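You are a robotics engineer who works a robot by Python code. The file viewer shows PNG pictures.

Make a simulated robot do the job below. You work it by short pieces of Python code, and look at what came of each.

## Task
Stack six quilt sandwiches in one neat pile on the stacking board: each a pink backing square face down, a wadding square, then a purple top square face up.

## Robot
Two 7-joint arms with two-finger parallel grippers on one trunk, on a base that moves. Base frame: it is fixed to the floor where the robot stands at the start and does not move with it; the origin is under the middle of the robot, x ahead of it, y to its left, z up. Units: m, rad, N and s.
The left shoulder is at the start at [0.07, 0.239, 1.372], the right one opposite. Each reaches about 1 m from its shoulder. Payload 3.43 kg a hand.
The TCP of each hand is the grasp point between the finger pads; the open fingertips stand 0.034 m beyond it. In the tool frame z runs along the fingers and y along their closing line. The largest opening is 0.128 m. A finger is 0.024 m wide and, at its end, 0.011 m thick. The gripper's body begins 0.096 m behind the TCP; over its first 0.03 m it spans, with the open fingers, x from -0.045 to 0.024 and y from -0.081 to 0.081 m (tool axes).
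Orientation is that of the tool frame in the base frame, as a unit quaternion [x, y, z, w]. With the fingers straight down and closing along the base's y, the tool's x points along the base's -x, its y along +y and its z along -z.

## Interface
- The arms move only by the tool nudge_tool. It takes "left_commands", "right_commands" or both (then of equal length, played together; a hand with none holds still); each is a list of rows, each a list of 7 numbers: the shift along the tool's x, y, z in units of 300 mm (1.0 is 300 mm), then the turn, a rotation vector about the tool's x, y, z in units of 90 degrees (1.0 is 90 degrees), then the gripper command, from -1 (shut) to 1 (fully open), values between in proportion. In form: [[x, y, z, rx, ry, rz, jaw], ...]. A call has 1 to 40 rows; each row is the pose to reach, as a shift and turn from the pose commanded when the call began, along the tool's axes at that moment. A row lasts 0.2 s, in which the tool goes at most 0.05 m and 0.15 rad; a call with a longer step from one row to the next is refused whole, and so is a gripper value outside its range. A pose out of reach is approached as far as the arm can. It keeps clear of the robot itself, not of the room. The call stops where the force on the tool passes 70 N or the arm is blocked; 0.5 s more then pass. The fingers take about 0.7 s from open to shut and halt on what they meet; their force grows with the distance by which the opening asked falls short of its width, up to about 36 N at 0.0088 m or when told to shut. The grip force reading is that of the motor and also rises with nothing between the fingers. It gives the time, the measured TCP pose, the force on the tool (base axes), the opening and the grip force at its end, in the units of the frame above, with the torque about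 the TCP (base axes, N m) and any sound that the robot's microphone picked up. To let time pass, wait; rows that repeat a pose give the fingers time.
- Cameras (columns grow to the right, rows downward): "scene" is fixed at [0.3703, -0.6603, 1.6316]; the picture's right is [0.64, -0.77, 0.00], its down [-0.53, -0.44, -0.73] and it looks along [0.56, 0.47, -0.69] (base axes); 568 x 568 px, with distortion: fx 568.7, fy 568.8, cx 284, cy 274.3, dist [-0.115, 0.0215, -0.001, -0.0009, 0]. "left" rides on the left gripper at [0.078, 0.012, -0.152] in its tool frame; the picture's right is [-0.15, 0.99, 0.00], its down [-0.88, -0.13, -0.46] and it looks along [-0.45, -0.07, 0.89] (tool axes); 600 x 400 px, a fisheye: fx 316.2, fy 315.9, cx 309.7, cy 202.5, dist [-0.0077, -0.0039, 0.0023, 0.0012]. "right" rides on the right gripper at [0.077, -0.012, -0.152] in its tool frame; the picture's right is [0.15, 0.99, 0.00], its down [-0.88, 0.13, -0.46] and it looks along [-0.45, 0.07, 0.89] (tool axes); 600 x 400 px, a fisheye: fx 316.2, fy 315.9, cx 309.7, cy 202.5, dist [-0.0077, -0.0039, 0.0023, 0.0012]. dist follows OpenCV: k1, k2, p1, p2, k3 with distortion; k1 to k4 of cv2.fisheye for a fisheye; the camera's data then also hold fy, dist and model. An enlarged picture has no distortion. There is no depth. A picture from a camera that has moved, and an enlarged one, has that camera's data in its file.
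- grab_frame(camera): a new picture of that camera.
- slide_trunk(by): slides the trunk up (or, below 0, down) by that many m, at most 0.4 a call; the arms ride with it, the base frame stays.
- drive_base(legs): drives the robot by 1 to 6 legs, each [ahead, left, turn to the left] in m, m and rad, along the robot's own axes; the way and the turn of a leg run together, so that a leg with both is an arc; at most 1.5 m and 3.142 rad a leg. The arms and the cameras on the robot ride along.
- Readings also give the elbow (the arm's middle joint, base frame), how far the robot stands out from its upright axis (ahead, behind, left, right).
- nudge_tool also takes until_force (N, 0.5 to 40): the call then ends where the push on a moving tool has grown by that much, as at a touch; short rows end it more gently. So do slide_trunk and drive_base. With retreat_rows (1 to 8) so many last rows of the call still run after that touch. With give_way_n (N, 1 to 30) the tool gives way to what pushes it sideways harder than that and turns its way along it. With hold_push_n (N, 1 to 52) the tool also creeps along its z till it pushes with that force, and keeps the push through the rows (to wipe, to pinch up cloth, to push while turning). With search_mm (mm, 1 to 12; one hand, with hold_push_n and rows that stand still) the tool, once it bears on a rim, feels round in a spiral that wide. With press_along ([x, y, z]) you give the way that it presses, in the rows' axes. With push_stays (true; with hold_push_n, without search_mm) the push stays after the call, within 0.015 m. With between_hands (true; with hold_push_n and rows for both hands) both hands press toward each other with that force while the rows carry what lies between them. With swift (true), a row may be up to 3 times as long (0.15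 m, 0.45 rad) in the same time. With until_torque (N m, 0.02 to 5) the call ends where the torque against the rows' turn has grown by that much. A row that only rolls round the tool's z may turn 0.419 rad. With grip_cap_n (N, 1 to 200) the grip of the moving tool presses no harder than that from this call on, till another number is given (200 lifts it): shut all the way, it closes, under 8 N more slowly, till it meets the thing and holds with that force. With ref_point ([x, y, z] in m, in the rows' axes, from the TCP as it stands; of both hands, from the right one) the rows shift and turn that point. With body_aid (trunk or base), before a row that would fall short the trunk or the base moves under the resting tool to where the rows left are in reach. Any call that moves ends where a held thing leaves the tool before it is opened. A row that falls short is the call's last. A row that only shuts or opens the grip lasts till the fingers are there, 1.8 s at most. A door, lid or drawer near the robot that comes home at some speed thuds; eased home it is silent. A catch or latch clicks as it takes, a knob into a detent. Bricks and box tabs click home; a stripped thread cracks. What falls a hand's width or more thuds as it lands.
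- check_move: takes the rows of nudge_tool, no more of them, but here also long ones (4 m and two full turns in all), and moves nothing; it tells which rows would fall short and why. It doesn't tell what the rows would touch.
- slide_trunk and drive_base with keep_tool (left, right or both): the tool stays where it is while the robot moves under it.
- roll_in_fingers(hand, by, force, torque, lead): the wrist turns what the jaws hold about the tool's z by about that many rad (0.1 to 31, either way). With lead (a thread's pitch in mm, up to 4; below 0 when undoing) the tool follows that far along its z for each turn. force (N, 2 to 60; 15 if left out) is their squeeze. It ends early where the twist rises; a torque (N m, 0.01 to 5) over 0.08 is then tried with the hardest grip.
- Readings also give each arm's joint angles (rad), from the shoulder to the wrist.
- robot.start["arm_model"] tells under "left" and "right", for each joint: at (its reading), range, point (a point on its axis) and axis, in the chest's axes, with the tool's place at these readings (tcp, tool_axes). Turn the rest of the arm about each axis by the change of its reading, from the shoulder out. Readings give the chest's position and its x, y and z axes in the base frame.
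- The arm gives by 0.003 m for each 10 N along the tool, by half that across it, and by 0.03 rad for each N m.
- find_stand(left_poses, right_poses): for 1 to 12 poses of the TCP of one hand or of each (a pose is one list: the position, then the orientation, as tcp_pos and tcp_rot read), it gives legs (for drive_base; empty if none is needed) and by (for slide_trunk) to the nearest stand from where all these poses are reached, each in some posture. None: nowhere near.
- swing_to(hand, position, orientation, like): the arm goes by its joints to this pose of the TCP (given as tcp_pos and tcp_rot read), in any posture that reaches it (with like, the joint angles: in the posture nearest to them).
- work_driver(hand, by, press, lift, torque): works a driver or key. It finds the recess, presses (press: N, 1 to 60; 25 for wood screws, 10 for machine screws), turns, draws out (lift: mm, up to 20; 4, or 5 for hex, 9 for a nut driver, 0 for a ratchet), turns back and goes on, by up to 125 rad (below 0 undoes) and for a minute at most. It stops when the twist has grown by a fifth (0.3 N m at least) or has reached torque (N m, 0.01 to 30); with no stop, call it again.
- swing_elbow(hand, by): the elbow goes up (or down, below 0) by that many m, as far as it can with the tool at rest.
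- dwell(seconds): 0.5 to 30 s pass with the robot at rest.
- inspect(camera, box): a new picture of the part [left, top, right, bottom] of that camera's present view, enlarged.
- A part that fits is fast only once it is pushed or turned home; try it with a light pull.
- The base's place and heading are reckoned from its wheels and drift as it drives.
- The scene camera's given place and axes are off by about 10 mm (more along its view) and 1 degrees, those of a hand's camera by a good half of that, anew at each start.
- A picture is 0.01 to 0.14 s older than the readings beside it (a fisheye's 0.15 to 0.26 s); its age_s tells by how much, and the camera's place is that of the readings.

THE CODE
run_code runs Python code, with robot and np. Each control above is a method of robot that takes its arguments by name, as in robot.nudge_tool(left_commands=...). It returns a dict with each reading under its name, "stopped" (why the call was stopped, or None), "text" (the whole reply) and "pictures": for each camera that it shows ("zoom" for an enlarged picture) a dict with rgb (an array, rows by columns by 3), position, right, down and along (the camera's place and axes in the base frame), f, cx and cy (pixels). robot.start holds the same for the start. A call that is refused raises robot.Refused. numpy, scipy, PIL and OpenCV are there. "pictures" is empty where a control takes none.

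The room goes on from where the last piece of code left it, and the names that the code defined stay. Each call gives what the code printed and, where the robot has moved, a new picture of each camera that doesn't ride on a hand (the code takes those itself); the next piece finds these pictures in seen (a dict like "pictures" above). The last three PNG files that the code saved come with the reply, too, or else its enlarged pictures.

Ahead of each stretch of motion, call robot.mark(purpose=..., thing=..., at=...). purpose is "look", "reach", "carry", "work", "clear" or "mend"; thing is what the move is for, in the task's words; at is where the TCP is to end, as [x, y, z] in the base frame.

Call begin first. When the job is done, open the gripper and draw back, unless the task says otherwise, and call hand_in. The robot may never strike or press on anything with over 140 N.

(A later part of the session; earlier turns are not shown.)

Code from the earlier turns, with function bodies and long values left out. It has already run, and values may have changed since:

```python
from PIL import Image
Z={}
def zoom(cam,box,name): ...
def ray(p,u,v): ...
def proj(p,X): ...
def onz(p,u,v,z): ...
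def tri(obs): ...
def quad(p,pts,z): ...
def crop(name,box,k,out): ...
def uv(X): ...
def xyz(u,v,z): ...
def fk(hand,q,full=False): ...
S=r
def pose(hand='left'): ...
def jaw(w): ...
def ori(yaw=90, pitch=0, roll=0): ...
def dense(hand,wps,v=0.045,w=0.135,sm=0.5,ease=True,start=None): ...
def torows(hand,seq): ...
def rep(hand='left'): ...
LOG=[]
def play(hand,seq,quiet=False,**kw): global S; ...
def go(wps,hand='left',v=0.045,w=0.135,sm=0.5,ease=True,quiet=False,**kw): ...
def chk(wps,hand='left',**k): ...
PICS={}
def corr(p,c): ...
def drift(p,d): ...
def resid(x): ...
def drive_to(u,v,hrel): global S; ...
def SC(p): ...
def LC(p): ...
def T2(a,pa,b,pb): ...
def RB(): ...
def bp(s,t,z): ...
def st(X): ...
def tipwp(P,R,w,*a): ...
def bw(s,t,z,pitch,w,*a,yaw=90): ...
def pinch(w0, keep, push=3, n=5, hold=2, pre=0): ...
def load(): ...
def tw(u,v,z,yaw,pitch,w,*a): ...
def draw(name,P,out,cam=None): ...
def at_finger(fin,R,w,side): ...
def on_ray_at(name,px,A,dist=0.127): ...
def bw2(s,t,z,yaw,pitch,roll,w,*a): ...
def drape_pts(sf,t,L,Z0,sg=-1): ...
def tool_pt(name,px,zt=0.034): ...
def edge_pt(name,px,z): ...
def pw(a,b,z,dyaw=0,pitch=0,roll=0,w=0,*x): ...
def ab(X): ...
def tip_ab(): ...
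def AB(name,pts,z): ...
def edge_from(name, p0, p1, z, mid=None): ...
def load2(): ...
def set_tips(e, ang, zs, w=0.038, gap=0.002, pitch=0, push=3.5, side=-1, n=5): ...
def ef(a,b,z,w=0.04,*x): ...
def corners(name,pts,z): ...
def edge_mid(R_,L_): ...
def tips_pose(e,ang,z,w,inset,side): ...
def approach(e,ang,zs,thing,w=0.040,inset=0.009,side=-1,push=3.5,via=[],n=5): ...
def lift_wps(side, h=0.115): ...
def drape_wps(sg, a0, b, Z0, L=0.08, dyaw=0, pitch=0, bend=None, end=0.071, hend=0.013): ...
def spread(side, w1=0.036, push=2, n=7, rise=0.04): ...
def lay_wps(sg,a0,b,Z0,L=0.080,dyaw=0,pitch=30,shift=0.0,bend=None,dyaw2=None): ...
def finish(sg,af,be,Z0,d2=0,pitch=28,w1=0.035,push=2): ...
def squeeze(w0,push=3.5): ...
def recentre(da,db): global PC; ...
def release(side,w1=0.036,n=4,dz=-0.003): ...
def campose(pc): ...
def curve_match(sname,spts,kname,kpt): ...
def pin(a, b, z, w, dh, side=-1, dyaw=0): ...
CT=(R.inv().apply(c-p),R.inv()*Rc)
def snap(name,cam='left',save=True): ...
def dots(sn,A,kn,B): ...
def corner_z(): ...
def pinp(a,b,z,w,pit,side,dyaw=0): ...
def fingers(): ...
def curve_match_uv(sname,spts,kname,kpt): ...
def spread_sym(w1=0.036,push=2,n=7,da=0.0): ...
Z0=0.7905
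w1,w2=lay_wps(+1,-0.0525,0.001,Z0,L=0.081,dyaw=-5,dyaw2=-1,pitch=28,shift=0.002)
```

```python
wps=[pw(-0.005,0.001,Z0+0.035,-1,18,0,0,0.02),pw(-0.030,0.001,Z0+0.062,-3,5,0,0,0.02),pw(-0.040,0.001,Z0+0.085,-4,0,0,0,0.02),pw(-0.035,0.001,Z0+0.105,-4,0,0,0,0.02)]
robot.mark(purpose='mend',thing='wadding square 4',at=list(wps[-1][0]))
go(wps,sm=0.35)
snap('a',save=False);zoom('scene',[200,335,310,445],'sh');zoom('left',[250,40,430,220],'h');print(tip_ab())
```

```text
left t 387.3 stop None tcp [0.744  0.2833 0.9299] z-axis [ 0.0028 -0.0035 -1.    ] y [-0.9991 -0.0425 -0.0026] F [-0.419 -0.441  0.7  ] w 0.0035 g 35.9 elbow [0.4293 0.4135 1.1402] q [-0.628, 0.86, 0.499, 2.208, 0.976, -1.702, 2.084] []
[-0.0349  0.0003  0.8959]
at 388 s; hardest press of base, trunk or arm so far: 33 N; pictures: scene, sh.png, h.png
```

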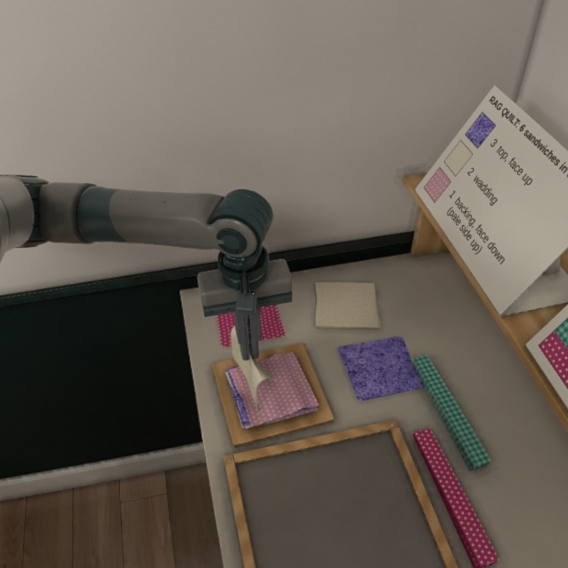

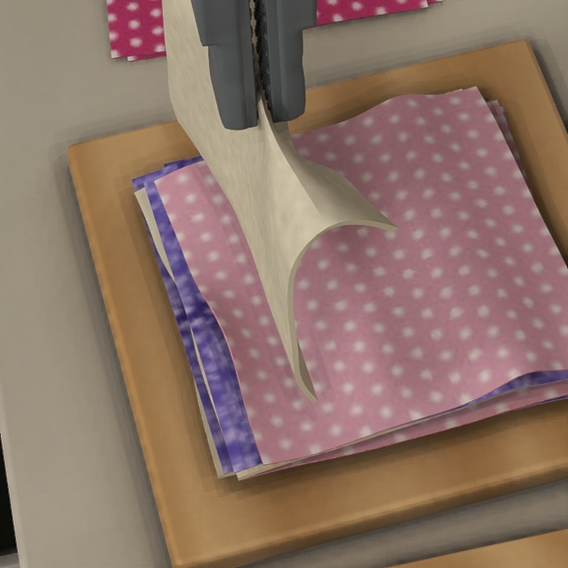

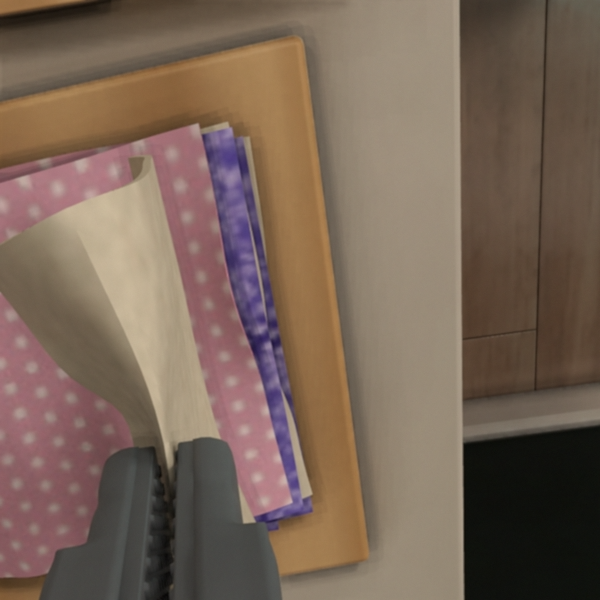

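```python
print(ab(st(T2('sh',(316,400),'h',(131,158)))))
for z in (0.812,0.816): AB('sh',[(175,113),(225,195),(270,300)],z)
AB('sh',[(262,463),(230,352),(205,300),(155,181)],0.791)
```

```text
[0.7514 0.2218 0.8162] [0.0007, 0.0007]
[-0.0343 -0.0615  0.8162]
sh [[-0.0496, 0.07, 0.812], [-0.0417, 0.0298, 0.812], [-0.0383, -0.0168, 0.812]]
sh [[-0.0501, 0.0668, 0.816], [-0.0423, 0.0269, 0.816], [-0.0389, -0.0195, 0.816]]
sh [[-0.0547, -0.0633, 0.791], [-0.0538, -0.0187, 0.791], [-0.0567, 0.0042, 0.791], [-0.0611, 0.0588, 0.791]]
at 388 s; hardest press of base, trunk or arm so far: 33 N; pictures: none, as the robot has not moved
```

```python
wps=[pw(-0.043,-0.001,Z0+0.084,-5,0,0,0,0.015),pw(-0.042,-0.001,Z0+0.073,-5,0,0,0,0.011),pw(-0.036,-0.001,Z0+0.061,-4,0,0,0,0.014),
     pw(-0.020,-0.001,Z0+0.045,-3,8),pw(-0.002,-0.001,Z0+0.031,-2,19),pw(0.012,-0.001,Z0+0.021,-1,28)]
robot.mark(purpose='carry',thing='wadding square 4',at=list(wps[-1][0]))
go(wps,sm=0.35)
snap('a',save=False);zoom('scene',[205,320,335,450],'sd');zoom('left',[170,0,490,320],'d');zoom('scene',[230,395,280,445],'s1');print(tip_ab())
```

```text
left t 390.0 stop None tcp [0.7742 0.2839 0.8396] z-axis [ 0.4636  0.0527 -0.8845] y [-0.8815 -0.073  -0.4664] F [-0.1805  0.2396  1.1   ] w 0.0035 g 35.9 elbow [0.3297 0.3332 1.0769] q [-0.695, 0.541, 0.424, 2.131, 0.492, -1.11, 1.944] []
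[ 0.011  -0.0022  0.8095]
at 390 s; hardest press of base, trunk or arm so far: 33 N; pictures: scene, sd.png, d.png, s1.png
```

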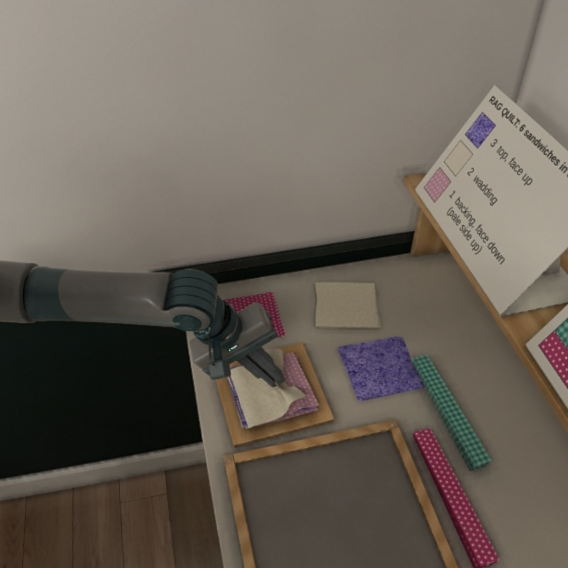

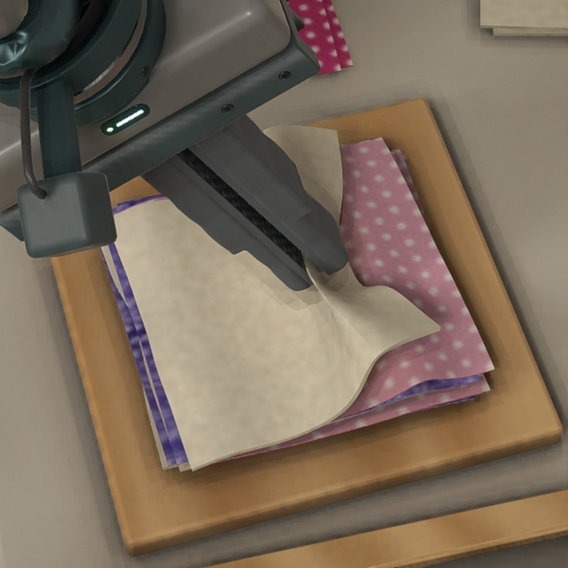

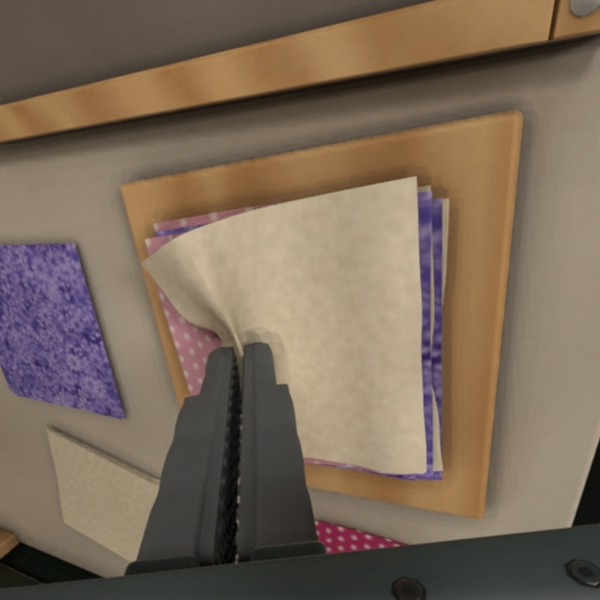

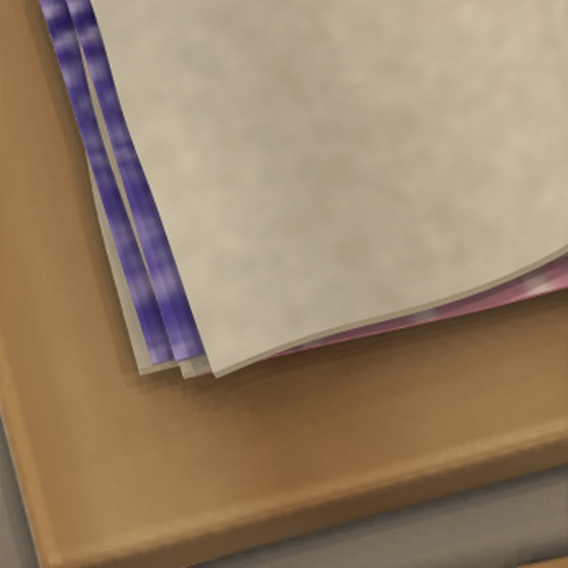

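```python
AB('sd',[(192,471)],0.793);AB('d',[(416,177),(425,474)],0.793)
robot.mark(purpose='clear',thing='wadding square 4',at=list(pw(0.03,0,Z0+0.03,0,28)[0]))
release(+1,dz=-0.001)
snap('a',save=False);zoom('scene',[205,320,335,450],'sd');zoom('scene',[330,320,430,420],'sp');zoom('scene',[385,330,435,400],'sp2');print(tip_ab())
```

```text
sd [[-0.0596, -0.0695, 0.793]]
d [[-0.0586, -0.0664, 0.793], [-0.062, 0.0596, 0.793]]
[ 0.0258 -0.0015  0.8165]
at 391 s; hardest press of base, trunk or arm so far: 33 N; pictures: scene, sd.png, sp.png, sp2.png
```

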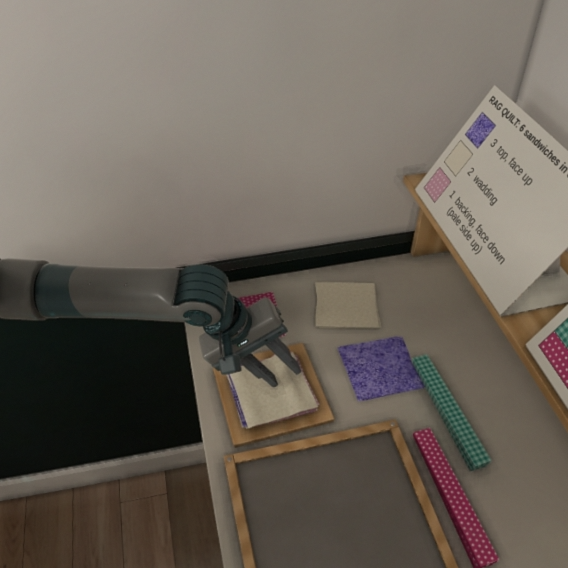

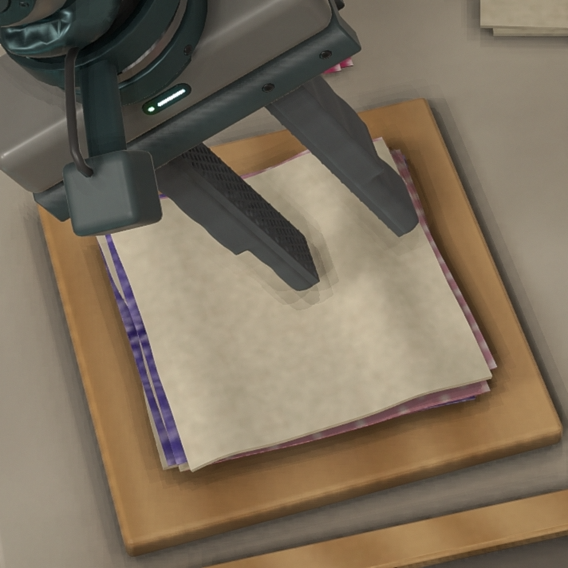

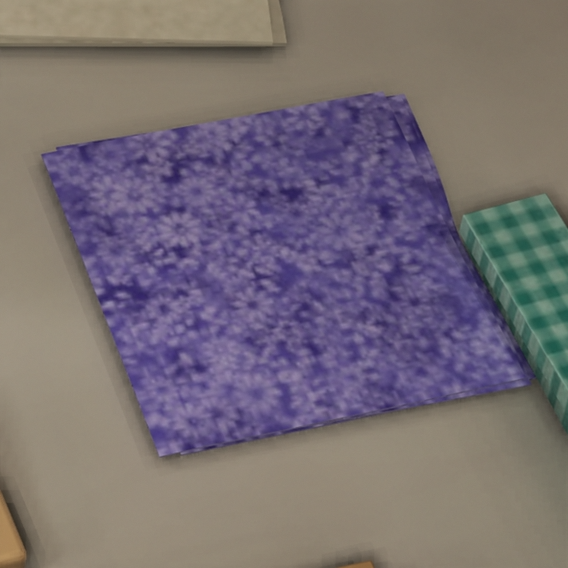

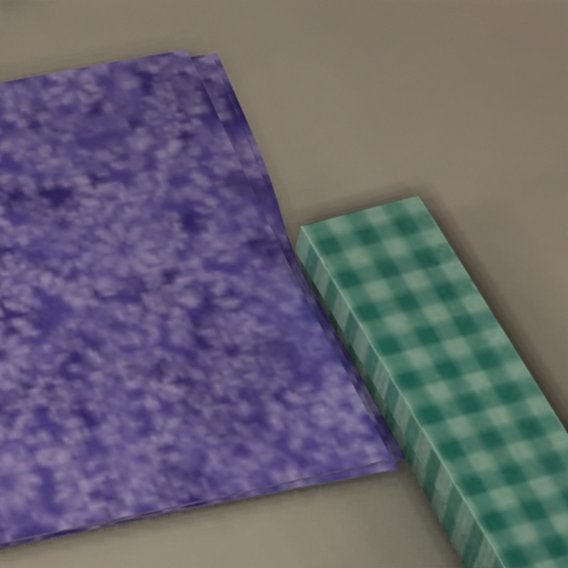

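```python
AB('sd',[(192,471),(493,376),(383,138)],0.793)
Q=corners('sp',[(160,456),(41,154)],0.765);Q2=corners('sp2',[(394,462),(186,52)],0.765)
e,ang=edge_mid(Q2[0],Q2[1]);print(e,ang)
p,R=pose();tip=uv(p+R.apply([0,0,0.034]))
via=[tw(tip[0]+0.05,tip[1]+0.005,0.84,90+ang,18,0.040)]
approach(e[:2]+[0,0.002],ang,0.7635,'purple top square 4',w=0.040,inset=0.012,side=-1,push=3.5,via=via)
snap('a',save=False);zoom('left',[170,40,450,320],'d');zoom('scene',[340,320,440,420],'sp');zoom('scene',[205,320,335,450],'sd')
```

```text
sd [[-0.0596, -0.0695, 0.793], [0.0659, -0.0648, 0.793], [0.062, 0.0628, 0.793]]
[[0.9301, 0.2435, 0.765], [0.9257, 0.3709, 0.765]] [0.1274, 0.1274]
[[1.057, 0.2476, 0.765], [1.0523, 0.3735, 0.765]] [0.1259, 0.1259]
[1.0547 0.3105 0.765 ] 2.167479530211498
every row is in reach
left t 395.1 stop None tcp [1.0211 0.3116 0.7973] z-axis [-0.0035 -0.0027 -1.    ] y [-0.9994 -0.0354  0.0036] F [-1.2604  0.1771  3.3   ] w 0.0394 g 0.1 elbow [0.6896 0.2992 1.0938] q [0.37, 0.757, -0.145, 1.059, 0.763, -1.471, 1.627] []
Fz -3.3 load y -0.0125 tip [1.0209 0.3115 0.7633]
at 395 s; hardest press of base, trunk or arm so far: 33 N; pictures: scene, d.png, sp.png, sd.png
```

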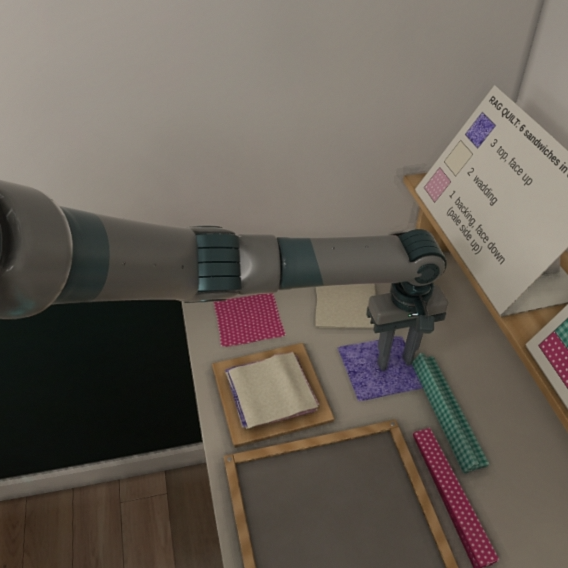

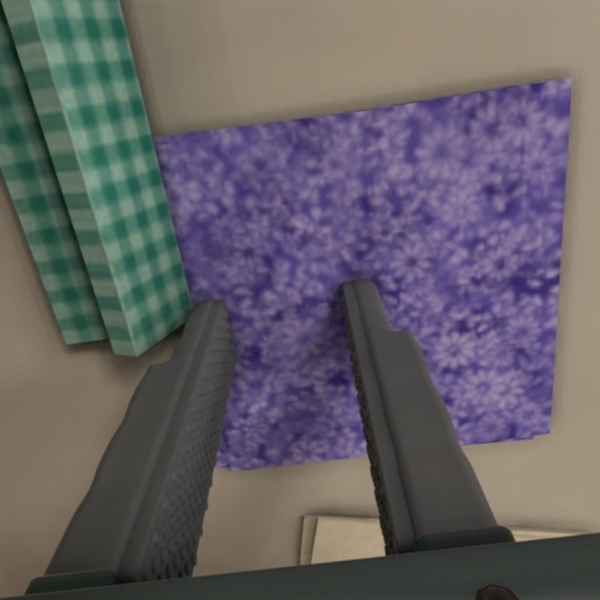

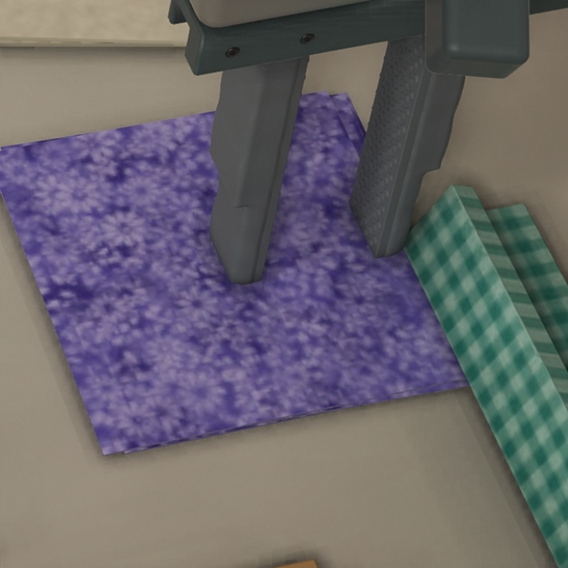

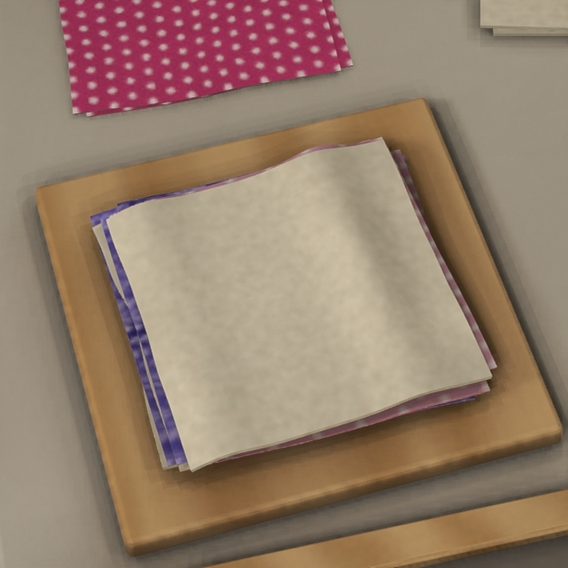

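```python
zoom('scene',[385,335,515,485],'sg');zoom('scene',[400,340,460,400],'sg1');zoom('scene',[445,435,500,490],'sg2');snap('a')
Image.fromarray(robot.start['pictures']['scene']['rgb']).crop((385,335,515,485)).resize((520,600),Image.LANCZOS).save('start_g.png')
for n in ['sg','sg1','sg2']: Image.fromarray(Z[n]['rgb']).save(n+'.png')
print(S['text'] if 'text' in S else '')
```

```text
time_s: 395.1
left_tcp_pos: [1.003, -0.3656, 0.7973]
left_tcp_rot: [-0.462, 0.887, 0.001, -0.002]
left_force: [-0.9, 0.9, 3.3]
left_mean force: [-0.31, 0.27, 2.43]
left_torque: [-0.04, 0.03, -0.03]
left_width: 0.0394
left_gripper_force: 0.1
left_joint angles: [0.37, 0.757, -0.145, 1.059, 0.763, -1.471, 1.627]
left_elbow: [0.7308, -0.1761, 1.0938]
right_tcp_pos: [0.2453, -0.8483, 1.0897]
right_tcp_rot: [0.441, 0.897, 0.001, -0.001]
right_force: [0.7, 0.7, 0.1]
right_mean force: [0.05, -0.01, 0.07]
right_torque: [-0.02, 0.0, -0.01]
right_width: 0.1281
right_gripper_force: 0.1
right_joint angles: [1.03, 0.918, -1.04, 2.299, 1.382, -1.84, 1.269]
right_elbow: [-0.0734, -0.9298, 1.2427]
left joints allow a turn about the tool's z of: [4.712, -2.269]
trunk travel left (down, up): [-0.853, 0.087]
robot x, y, heading: [0.1764, -0.3311, -0.916]
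stands out: [0.603, 0.299, 0.682, 0.643]
chest position: [0.1793, -0.3332, 1.373]
chest axes: [[0.6108, -0.7918, -0.0029], [0.7918, 0.6108, -0.0002], [0.002, -0.0022, 1.0]]
hardest press of base, trunk or arm so far: 33 N
stops so far: 1
at 395 s; hardest press of base, trunk or arm so far: 33 N; pictures: sg.png, sg1.png, sg2.png
```

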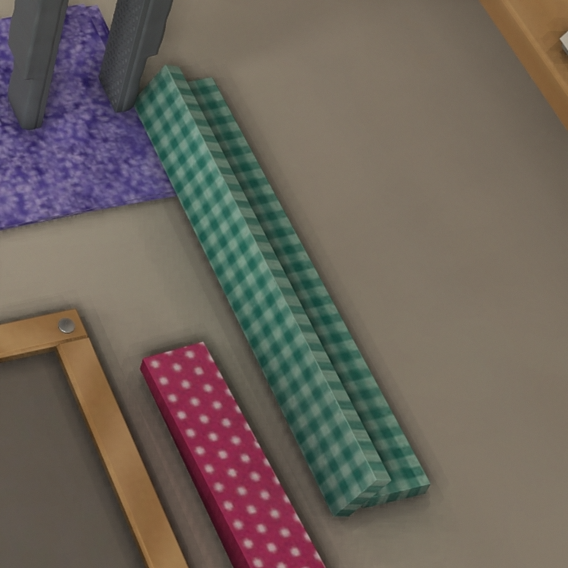

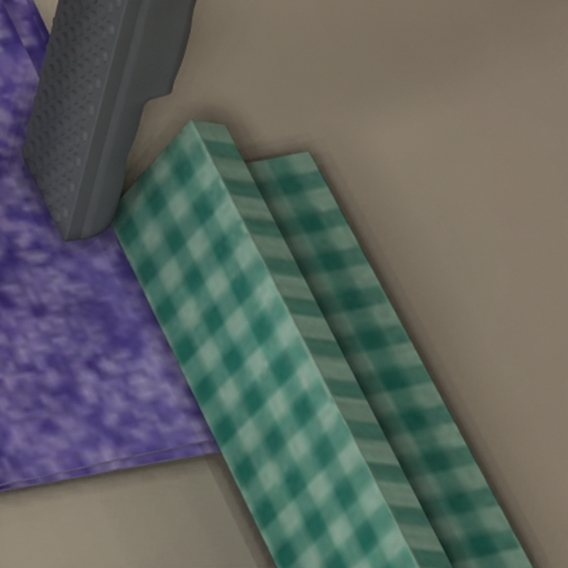

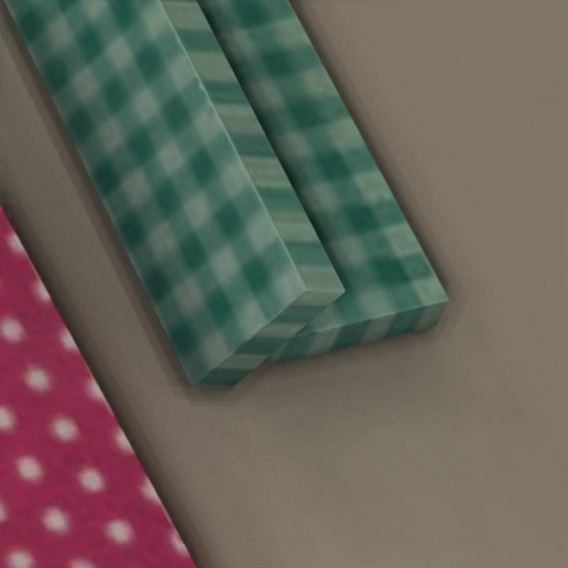

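```python
Image.fromarray(robot.start['pictures']['scene']['rgb']).crop((385,335,515,485)).resize((520,600),Image.LANCZOS).save('start_g.png');snap('a');zoom('left',[100,0,320,220],'g')
for l in LOG[-3:]: print(l['text'][:400])
```

```text
time_s: 391.2
left_tcp_pos: [0.8023, -0.2463, 0.8466]
left_tcp_rot: [-0.471, 0.849, -0.205, 0.122]
left_force: [-0.2, 0.2, 0.2]
left_torque: [-0.01, 0.02, 0.01]
left_width: 0.0358
left_gripper_force: 0.1
left_joint angles: [-0.66, 0.564, 0.422, 2.119, 0.504, -1.138, 1.95]
left_elbow: [0.4777, 0.063, 1.0765]
right_tcp_pos: [0.2457, -0.847, 1.0894]
right_tcp_rot: [0.441, 0.897, 0.001, -0.001]
right_
time_s: 393.8
left_tcp_pos: [1.0026, -0.3678, 0.8034]
left_tcp_rot: [-0.463, 0.887, -0.004, 0.0]
left_force: [-0.1, -0.8, -1.3]
left_torque: [-0.01, 0.0, 0.01]
left_width: 0.0394
left_gripper_force: 0.1
left_joint angles: [0.361, 0.764, -0.14, 1.091, 0.768, -1.48, 1.642]
left_elbow: [0.7278, -0.1715, 1.0931]
right_tcp_pos: [0.2451, -0.8476, 1.0879]
right_tcp_rot: [0.441, 0.897, 0.001, -0.001]
righ
time_s: 395.1
left_tcp_pos: [1.003, -0.3656, 0.7973]
left_tcp_rot: [-0.462, 0.887, 0.001, -0.002]
left_force: [-0.9, 0.9, 3.3]
left_mean force: [-0.31, 0.27, 2.43]
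left_torque: [-0.04, 0.03, -0.03]
left_width: 0.0394
left_gripper_force: 0.1
left_joint angles: [0.37, 0.757, -0.145, 1.059, 0.763, -1.471, 1.627]
left_elbow: [0.7308, -0.1761, 1.0938]
right_tcp_pos: [0.2453, -0.8483, 1.0897]
right_tcp_
at 395 s; hardest press of base, trunk or arm so far: 33 N; pictures: start_g.png, a.png, g.png
```

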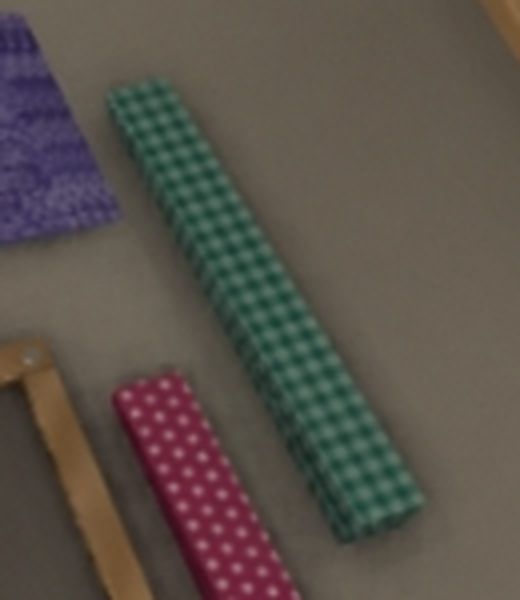

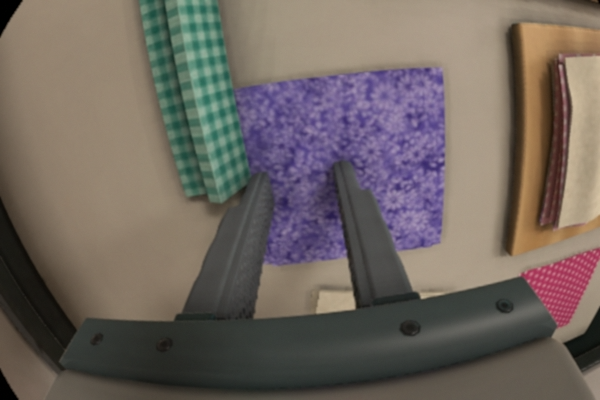

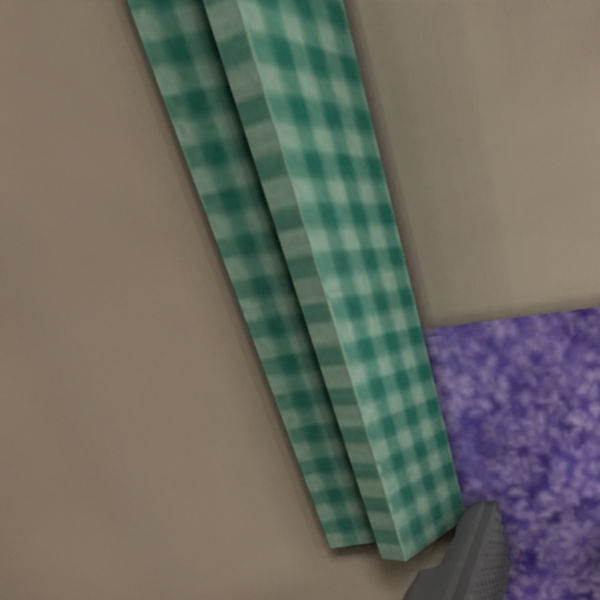

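```python
for n,a_,b_ in [('top near-top',(116,232),(462,512)),('top far-top',(191,121),(406,562)),('top far-bottom',(226,125),(383,558)),('low far-top',(309,152),(330,547))]:
    print(n,end=' ');T2('sg1',a_,'g',b_)
corners('sg2',[(232,386),(436,326),(272,363)],0.762);corners('sg2',[(447,299)],0.771)
for z in (0.768,0.77): corners('sg2',[(192,385)],z)
for z in (0.786,0.79): corners('sg2',[(305,290)],z)
for z in (0.780,0.783): corners('sg2',[(344,292)],z)
p,R=pose();w=S['left_width']
print([uv(p+R.apply([x_,s_,0.034])).round(4) for s_ in (-w/2,-w/2-0.011) for x_ in (0.012,-0.012)])
Z['sstart']=robot.start['pictures']['scene']
```

```text
top near-top [1.0599 0.3099 0.7522] [0.0005, 0.0005]
top far-top [1.0732 0.3134 0.7815] [0.0001, 0.0001]
top far-bottom [1.0804 0.3117 0.7804] [0.0001, 0.0001]
low far-top [1.1024 0.3121 0.7658] [0.0006, 0.0006]
[[1.0675, 0.0706, 0.762], [1.1062, 0.0737, 0.762], [1.076, 0.073, 0.762]] [0.0088, 0.0388, 0.0303]
[[1.1059, 0.0739, 0.771]] [0.0]
[[1.0584, 0.0695, 0.768]] [0.0]
[[1.0575, 0.0687, 0.77]] [0.0]
[[1.0761, 0.0737, 0.786]] [0.0]
[[1.0743, 0.0719, 0.79]] [0.0]
[[1.0852, 0.0747, 0.78]] [0.0]
[[1.0837, 0.0734, 0.783]] [0.0]
[array([1.041 , 0.3002, 0.7633]), array([1.0402, 0.3242, 0.7632]), array([1.052 , 0.3006, 0.7632]), array([1.0512, 0.3246, 0.7632])]
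at 395 s; hardest press of base, trunk or arm so far: 33 N; pictures: none, as the robot has not moved
```

```python
squeeze(0.040,3.5);print(S['left_width'])
snap('a',save=False);zoom('left',[170,40,450,320],'d');zoom('scene',[340,320,450,430],'sp')
```

```text
left t 397.3 stop None tcp [1.0212 0.3115 0.7973] z-axis [-0.0063  0.0008 -1.    ] y [-0.9994 -0.0354  0.0062] F [-0.6991 -0.4016  4.1   ] w 0.0021 g 35.8 elbow [0.6862 0.2981 1.0924] q [0.372, 0.756, -0.147, 1.058, 0.759, -1.473, 1.625] []
Fz -4.1 load y 0.0001 tip [1.021  0.3115 0.7633]
0.0021
reading was stale by 0.0026
at 397 s; hardest press of base, trunk or arm so far: 33 N; pictures: scene, d.png, sp.png
```

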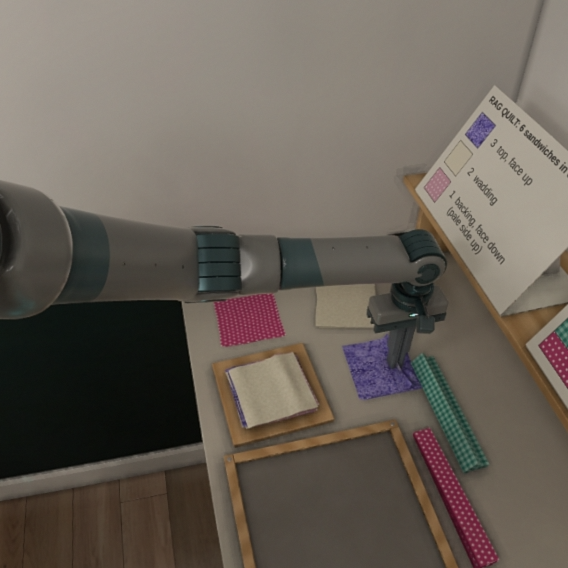

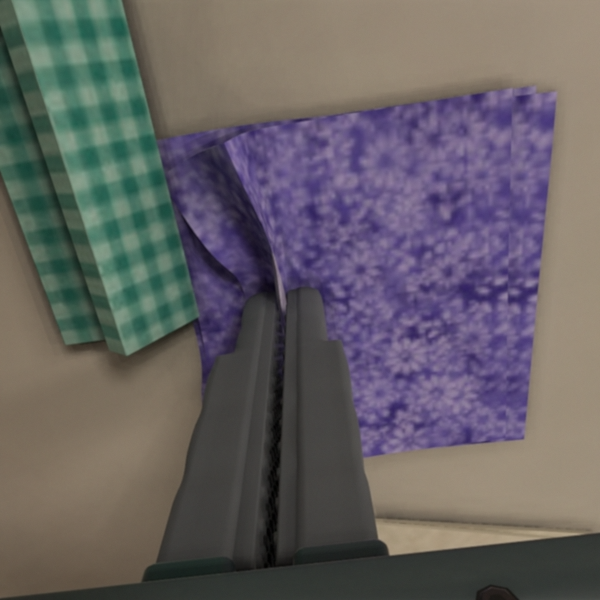

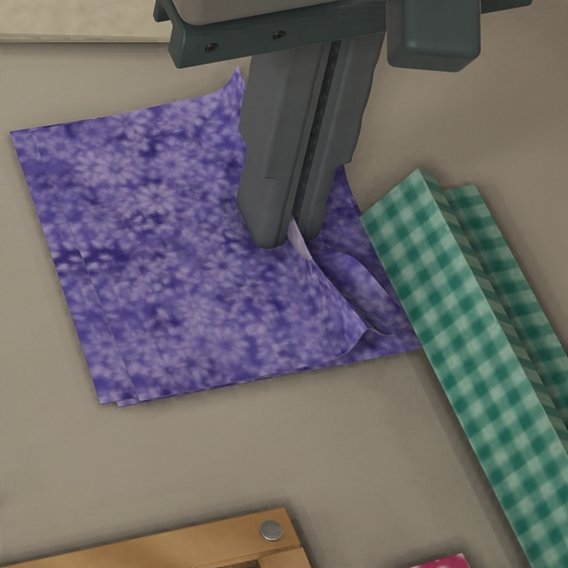

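```python
Z0=0.7935
wps=lift_wps(-1,0.130)+[pw(-0.053,0,Z0+0.10,0)]
robot.mark(purpose='carry',thing='purple top square 4',at=list(pw(0.02,0,Z0,0)[0]))
chk(wps,v=0.038);go(wps,v=0.038)
snap('a',save=False);zoom('scene',[200,335,300,435],'sh');zoom('left',[250,50,370,170],'h');zoom('scene',[330,320,450,440],'sp');print(tip_ab())
```

```text
every row is in reach
left t 400.6 stop None tcp [0.7215 0.28   0.9264] z-axis [ 0.0026  0.001  -1.    ] y [-0.9939 -0.1103 -0.0027] F [ 0.3425 -1.1192  0.4   ] w 0.0021 g 36.2 elbow [0.4058 0.4026 1.1297] q [-0.66, 0.799, 0.525, 2.255, 0.937, -1.726, 2.133] []
[-0.0576 -0.0004  0.8924]
at 401 s; hardest press of base, trunk or arm so far: 33 N; pictures: scene, sh.png, h.png, sp.png
```

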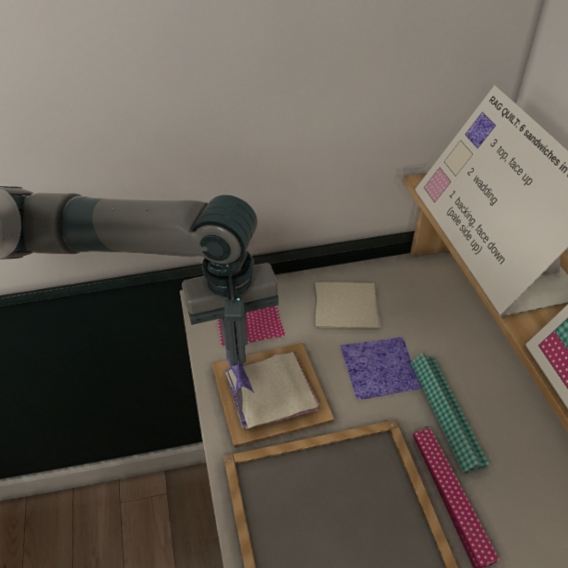

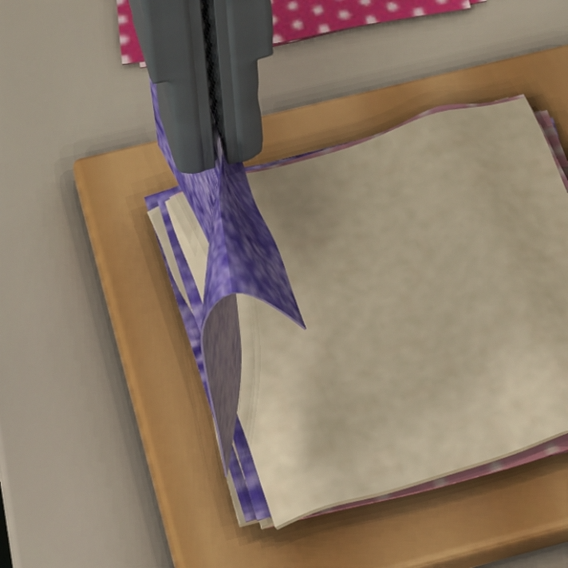

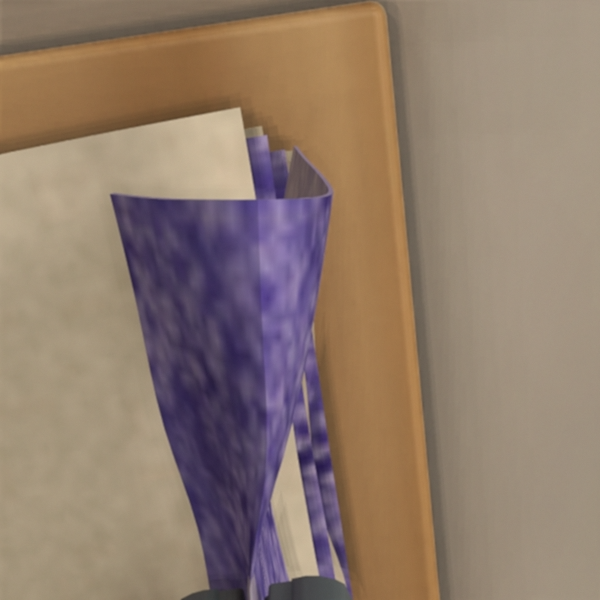

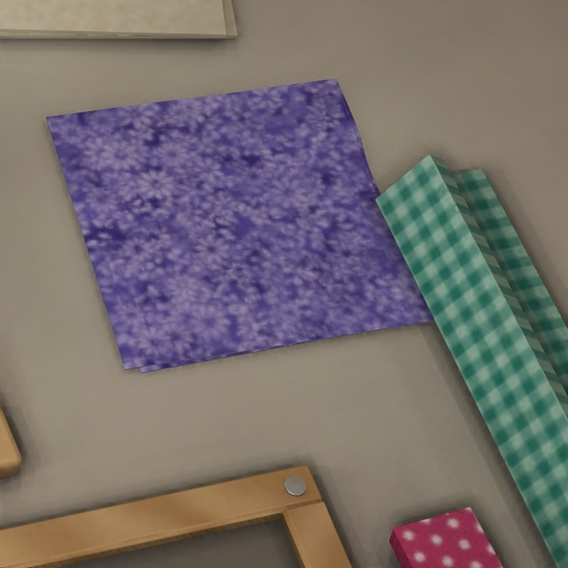

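```python
def snap(name,cam='left',save=True):
    p=robot.grab_frame(camera=cam)['pictures'][cam]
    if cam=='left':
        c,Rc=campose(p);Rt=Rc*CT[1].inv();pt=c-Rt.apply(CT[0])
        d=np.linalg.norm(pt-pose()[0])
        if d>0.004:
            print('reading was stale by',round(d,4));S['left_tcp_pos']=list(pt);S['left_tcp_rot']=list(Rt.as_quat())
    p['tcp']=pose();PICS[name]=p
    if save: Image.fromarray(p['rgb']).save(name+'.png')
    return p
print(ab(st(T2('sh',(226,470),'h',(297,147)))));print(ab(st(T2('sh',(305,329),'h',(111,194)))))
for z in (0.81,0.814): AB('sh',[(239,400),(241,350),(207,250),(178,190)],z)
zoom('scene',[215,345,265,430],'sh2')
```

```text
[0.7154 0.2187 0.8168] [0.0012, 0.0012]
[-0.0704 -0.0607  0.8168]
[0.7406 0.2187 0.8808] [0.0006, 0.0006]
[-0.0453 -0.0634  0.8808]
sh [[-0.0611, -0.0341, 0.81], [-0.056, -0.0171, 0.81], [-0.0568, 0.022, 0.81], [-0.0599, 0.0474, 0.81]]
sh [[-0.0616, -0.0367, 0.814], [-0.0565, -0.0198, 0.814], [-0.0573, 0.0191, 0.814], [-0.0604, 0.0443, 0.814]]
at 401 s; hardest press of base, trunk or arm so far: 33 N; pictures: sh2.png
```

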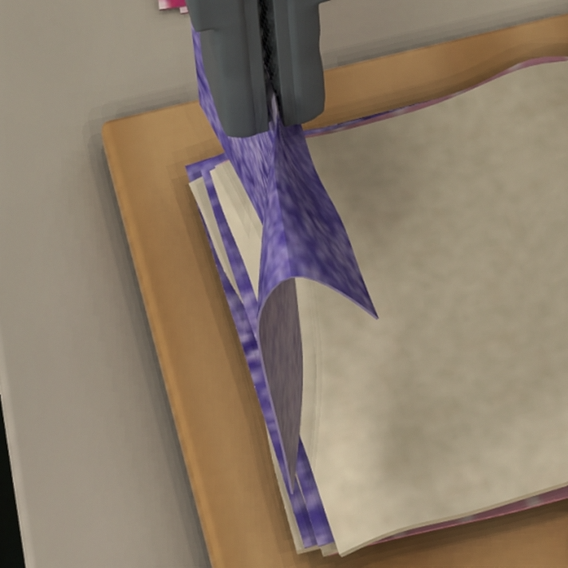

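```python
w1,w2=lay_wps(+1,-0.0515,-0.002,Z0,L=0.080,dyaw=2,dyaw2=1,pitch=28,shift=0.006)
go(w1,sm=0.35)
snap('a',save=False);zoom('scene',[205,320,335,450],'sd');zoom('left',[170,0,490,320],'d');print(tip_ab())
```

```text
left t 403.4 stop None tcp [0.7839 0.2853 0.8466] z-axis [ 0.4623  0.0481 -0.8854] y [-0.8776 -0.1182 -0.4647] F [-0.0405  0.2199 -0.4   ] w 0.0021 g 36.0 elbow [0.3401 0.3335 1.0756] q [-0.668, 0.548, 0.433, 2.129, 0.508, -1.14, 1.979] []
[ 0.0207 -0.0019  0.8165]
at 403 s; hardest press of base, trunk or arm so far: 33 N; pictures: scene, sd.png, d.png
```

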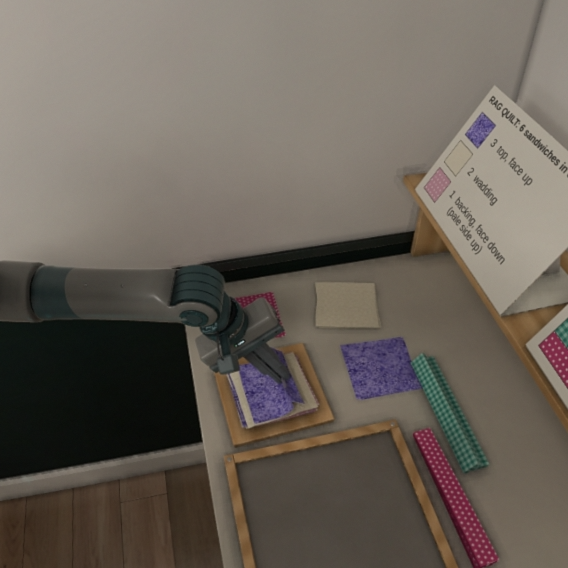

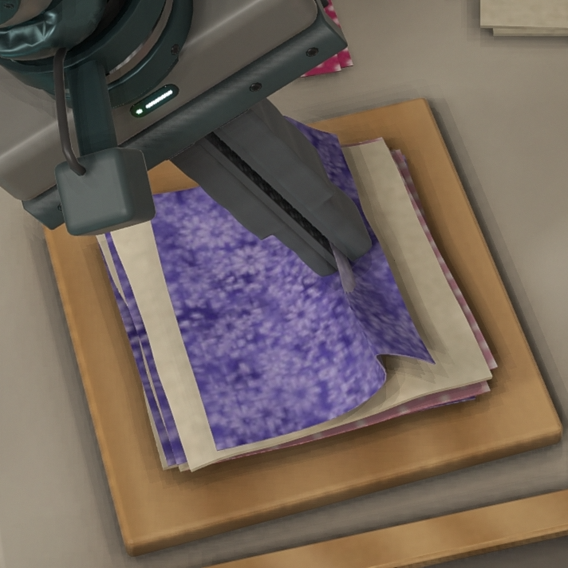

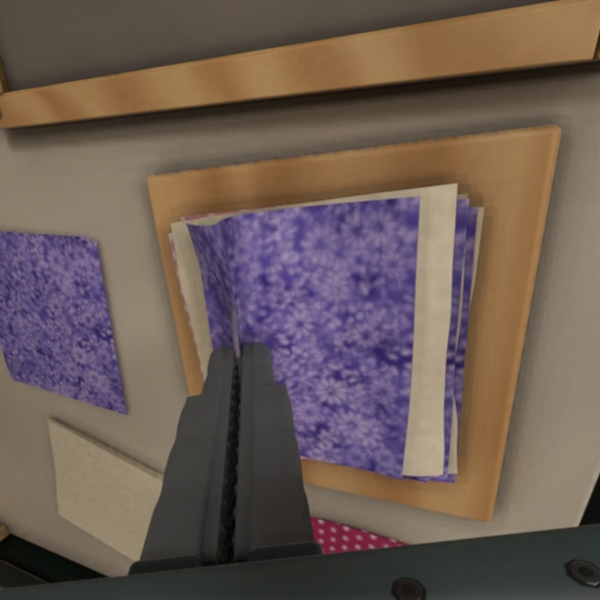

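```python
AB('sd',[(217,450)],0.794);AB('d',[(420,198),(403,476)],0.794)
wps=[pw(0.0,-0.002,Z0+0.036,1,18,0,0,0.025),pw(-0.032,-0.002,Z0+0.066,1,4,0,0,0.025),pw(-0.052,-0.002,Z0+0.088,1,0,0,0,0.02),pw(-0.0595,-0.002,Z0+0.091,1,0,0,0,0.015)]
robot.mark(purpose='mend',thing='purple top square 4',at=list(pw(0.018,0,Z0,0)[0]))
go(wps,sm=0.35,quiet=True)
snap('a',save=False);zoom('scene',[200,335,300,435],'sh');zoom('left',[250,50,370,170],'h');print(tip_ab())
```

```text
sd [[-0.0481, -0.0642, 0.794]]
d [[-0.0471, -0.0639, 0.794], [-0.0442, 0.0615, 0.794]]
[-0.0604 -0.0043  0.8847]
at 406 s; hardest press of base, trunk or arm so far: 33 N; pictures: scene, sh.png, h.png
```

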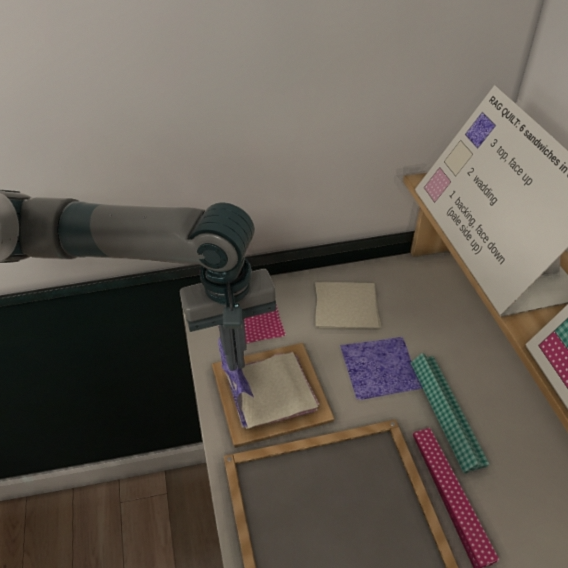

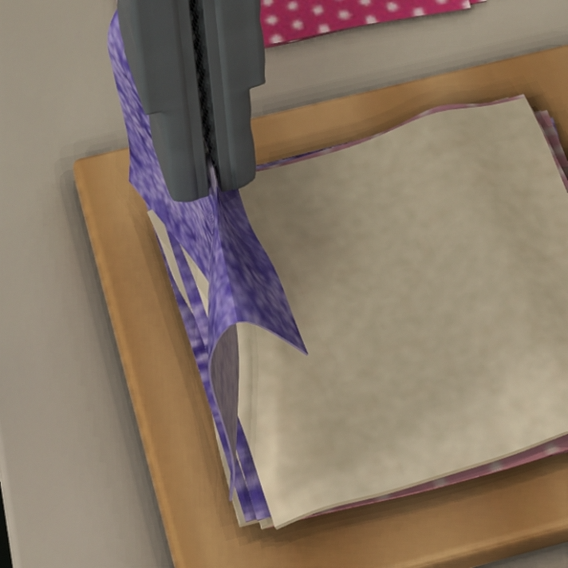

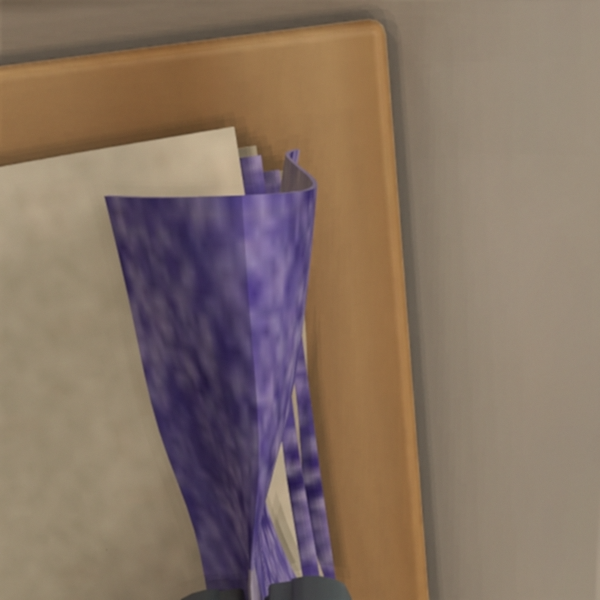

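```python
w1,w2=lay_wps(+1,-0.0595,-0.003,Z0,L=0.080,dyaw=2,dyaw2=2,pitch=28,shift=0.0)
robot.mark(purpose='carry',thing='purple top square 4',at=list(pw(0.018,0,Z0,0)[0]))
go(w1,sm=0.35)
snap('a',save=False);zoom('scene',[205,320,335,450],'sd');zoom('left',[170,0,490,320],'d');print(tip_ab())
```

```text
left t 408.2 stop None tcp [0.7733 0.2821 0.8445] z-axis [ 0.4613  0.0502 -0.8858] y [-0.8758 -0.1341 -0.4636] F [ 0.4213 -0.559   1.1   ] w 0.0021 g 35.9 elbow [0.3312 0.3282 1.0755] q [-0.691, 0.531, 0.436, 2.143, 0.497, -1.131, 1.99] []
[ 0.0098 -0.0039  0.8144]
at 408 s; hardest press of base, trunk or arm so far: 33 N; pictures: scene, sd.png, d.png
```

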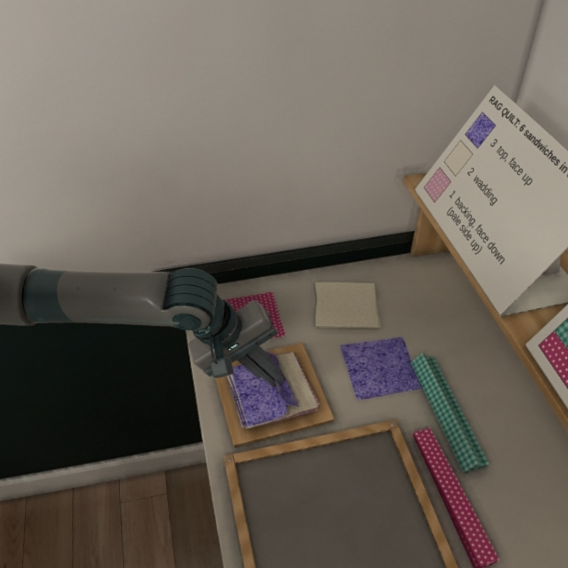

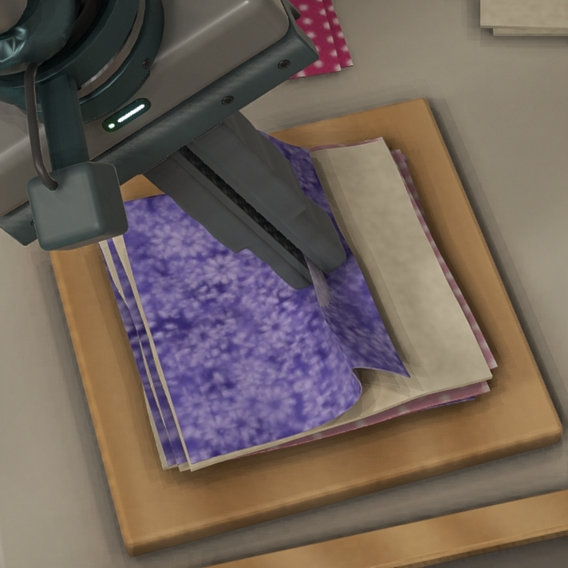

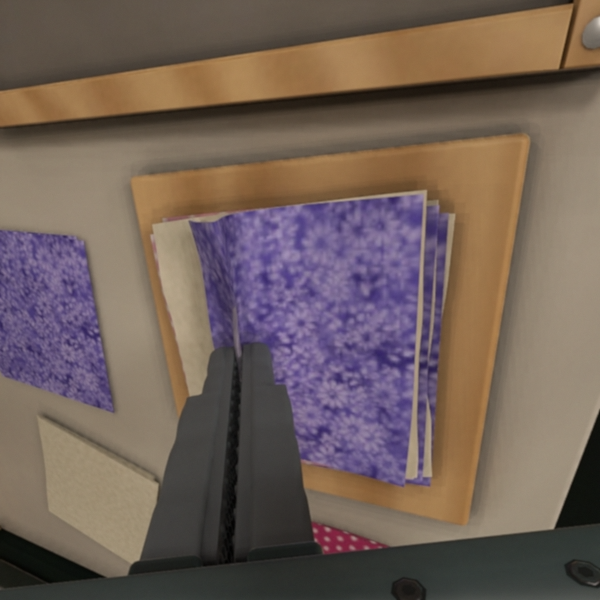

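```python
AB('sd',[(190,464)],0.794);AB('d',[(422,194),(404,485)],0.794)
finish(+1,0.0175,-0.003,0.792,d2=2)
```

```text
sd [[-0.0597, -0.0669, 0.794]]
d [[-0.0593, -0.0665, 0.794], [-0.0585, 0.0624, 0.794]]
Fz -1.3 load y -0.0067 tip [0.7983 0.2872 0.7893]
[ 0.0194 -0.0016  0.7893]
at 411 s; hardest press of base, trunk or arm so far: 33 N; pictures: scene, sfa.png
```

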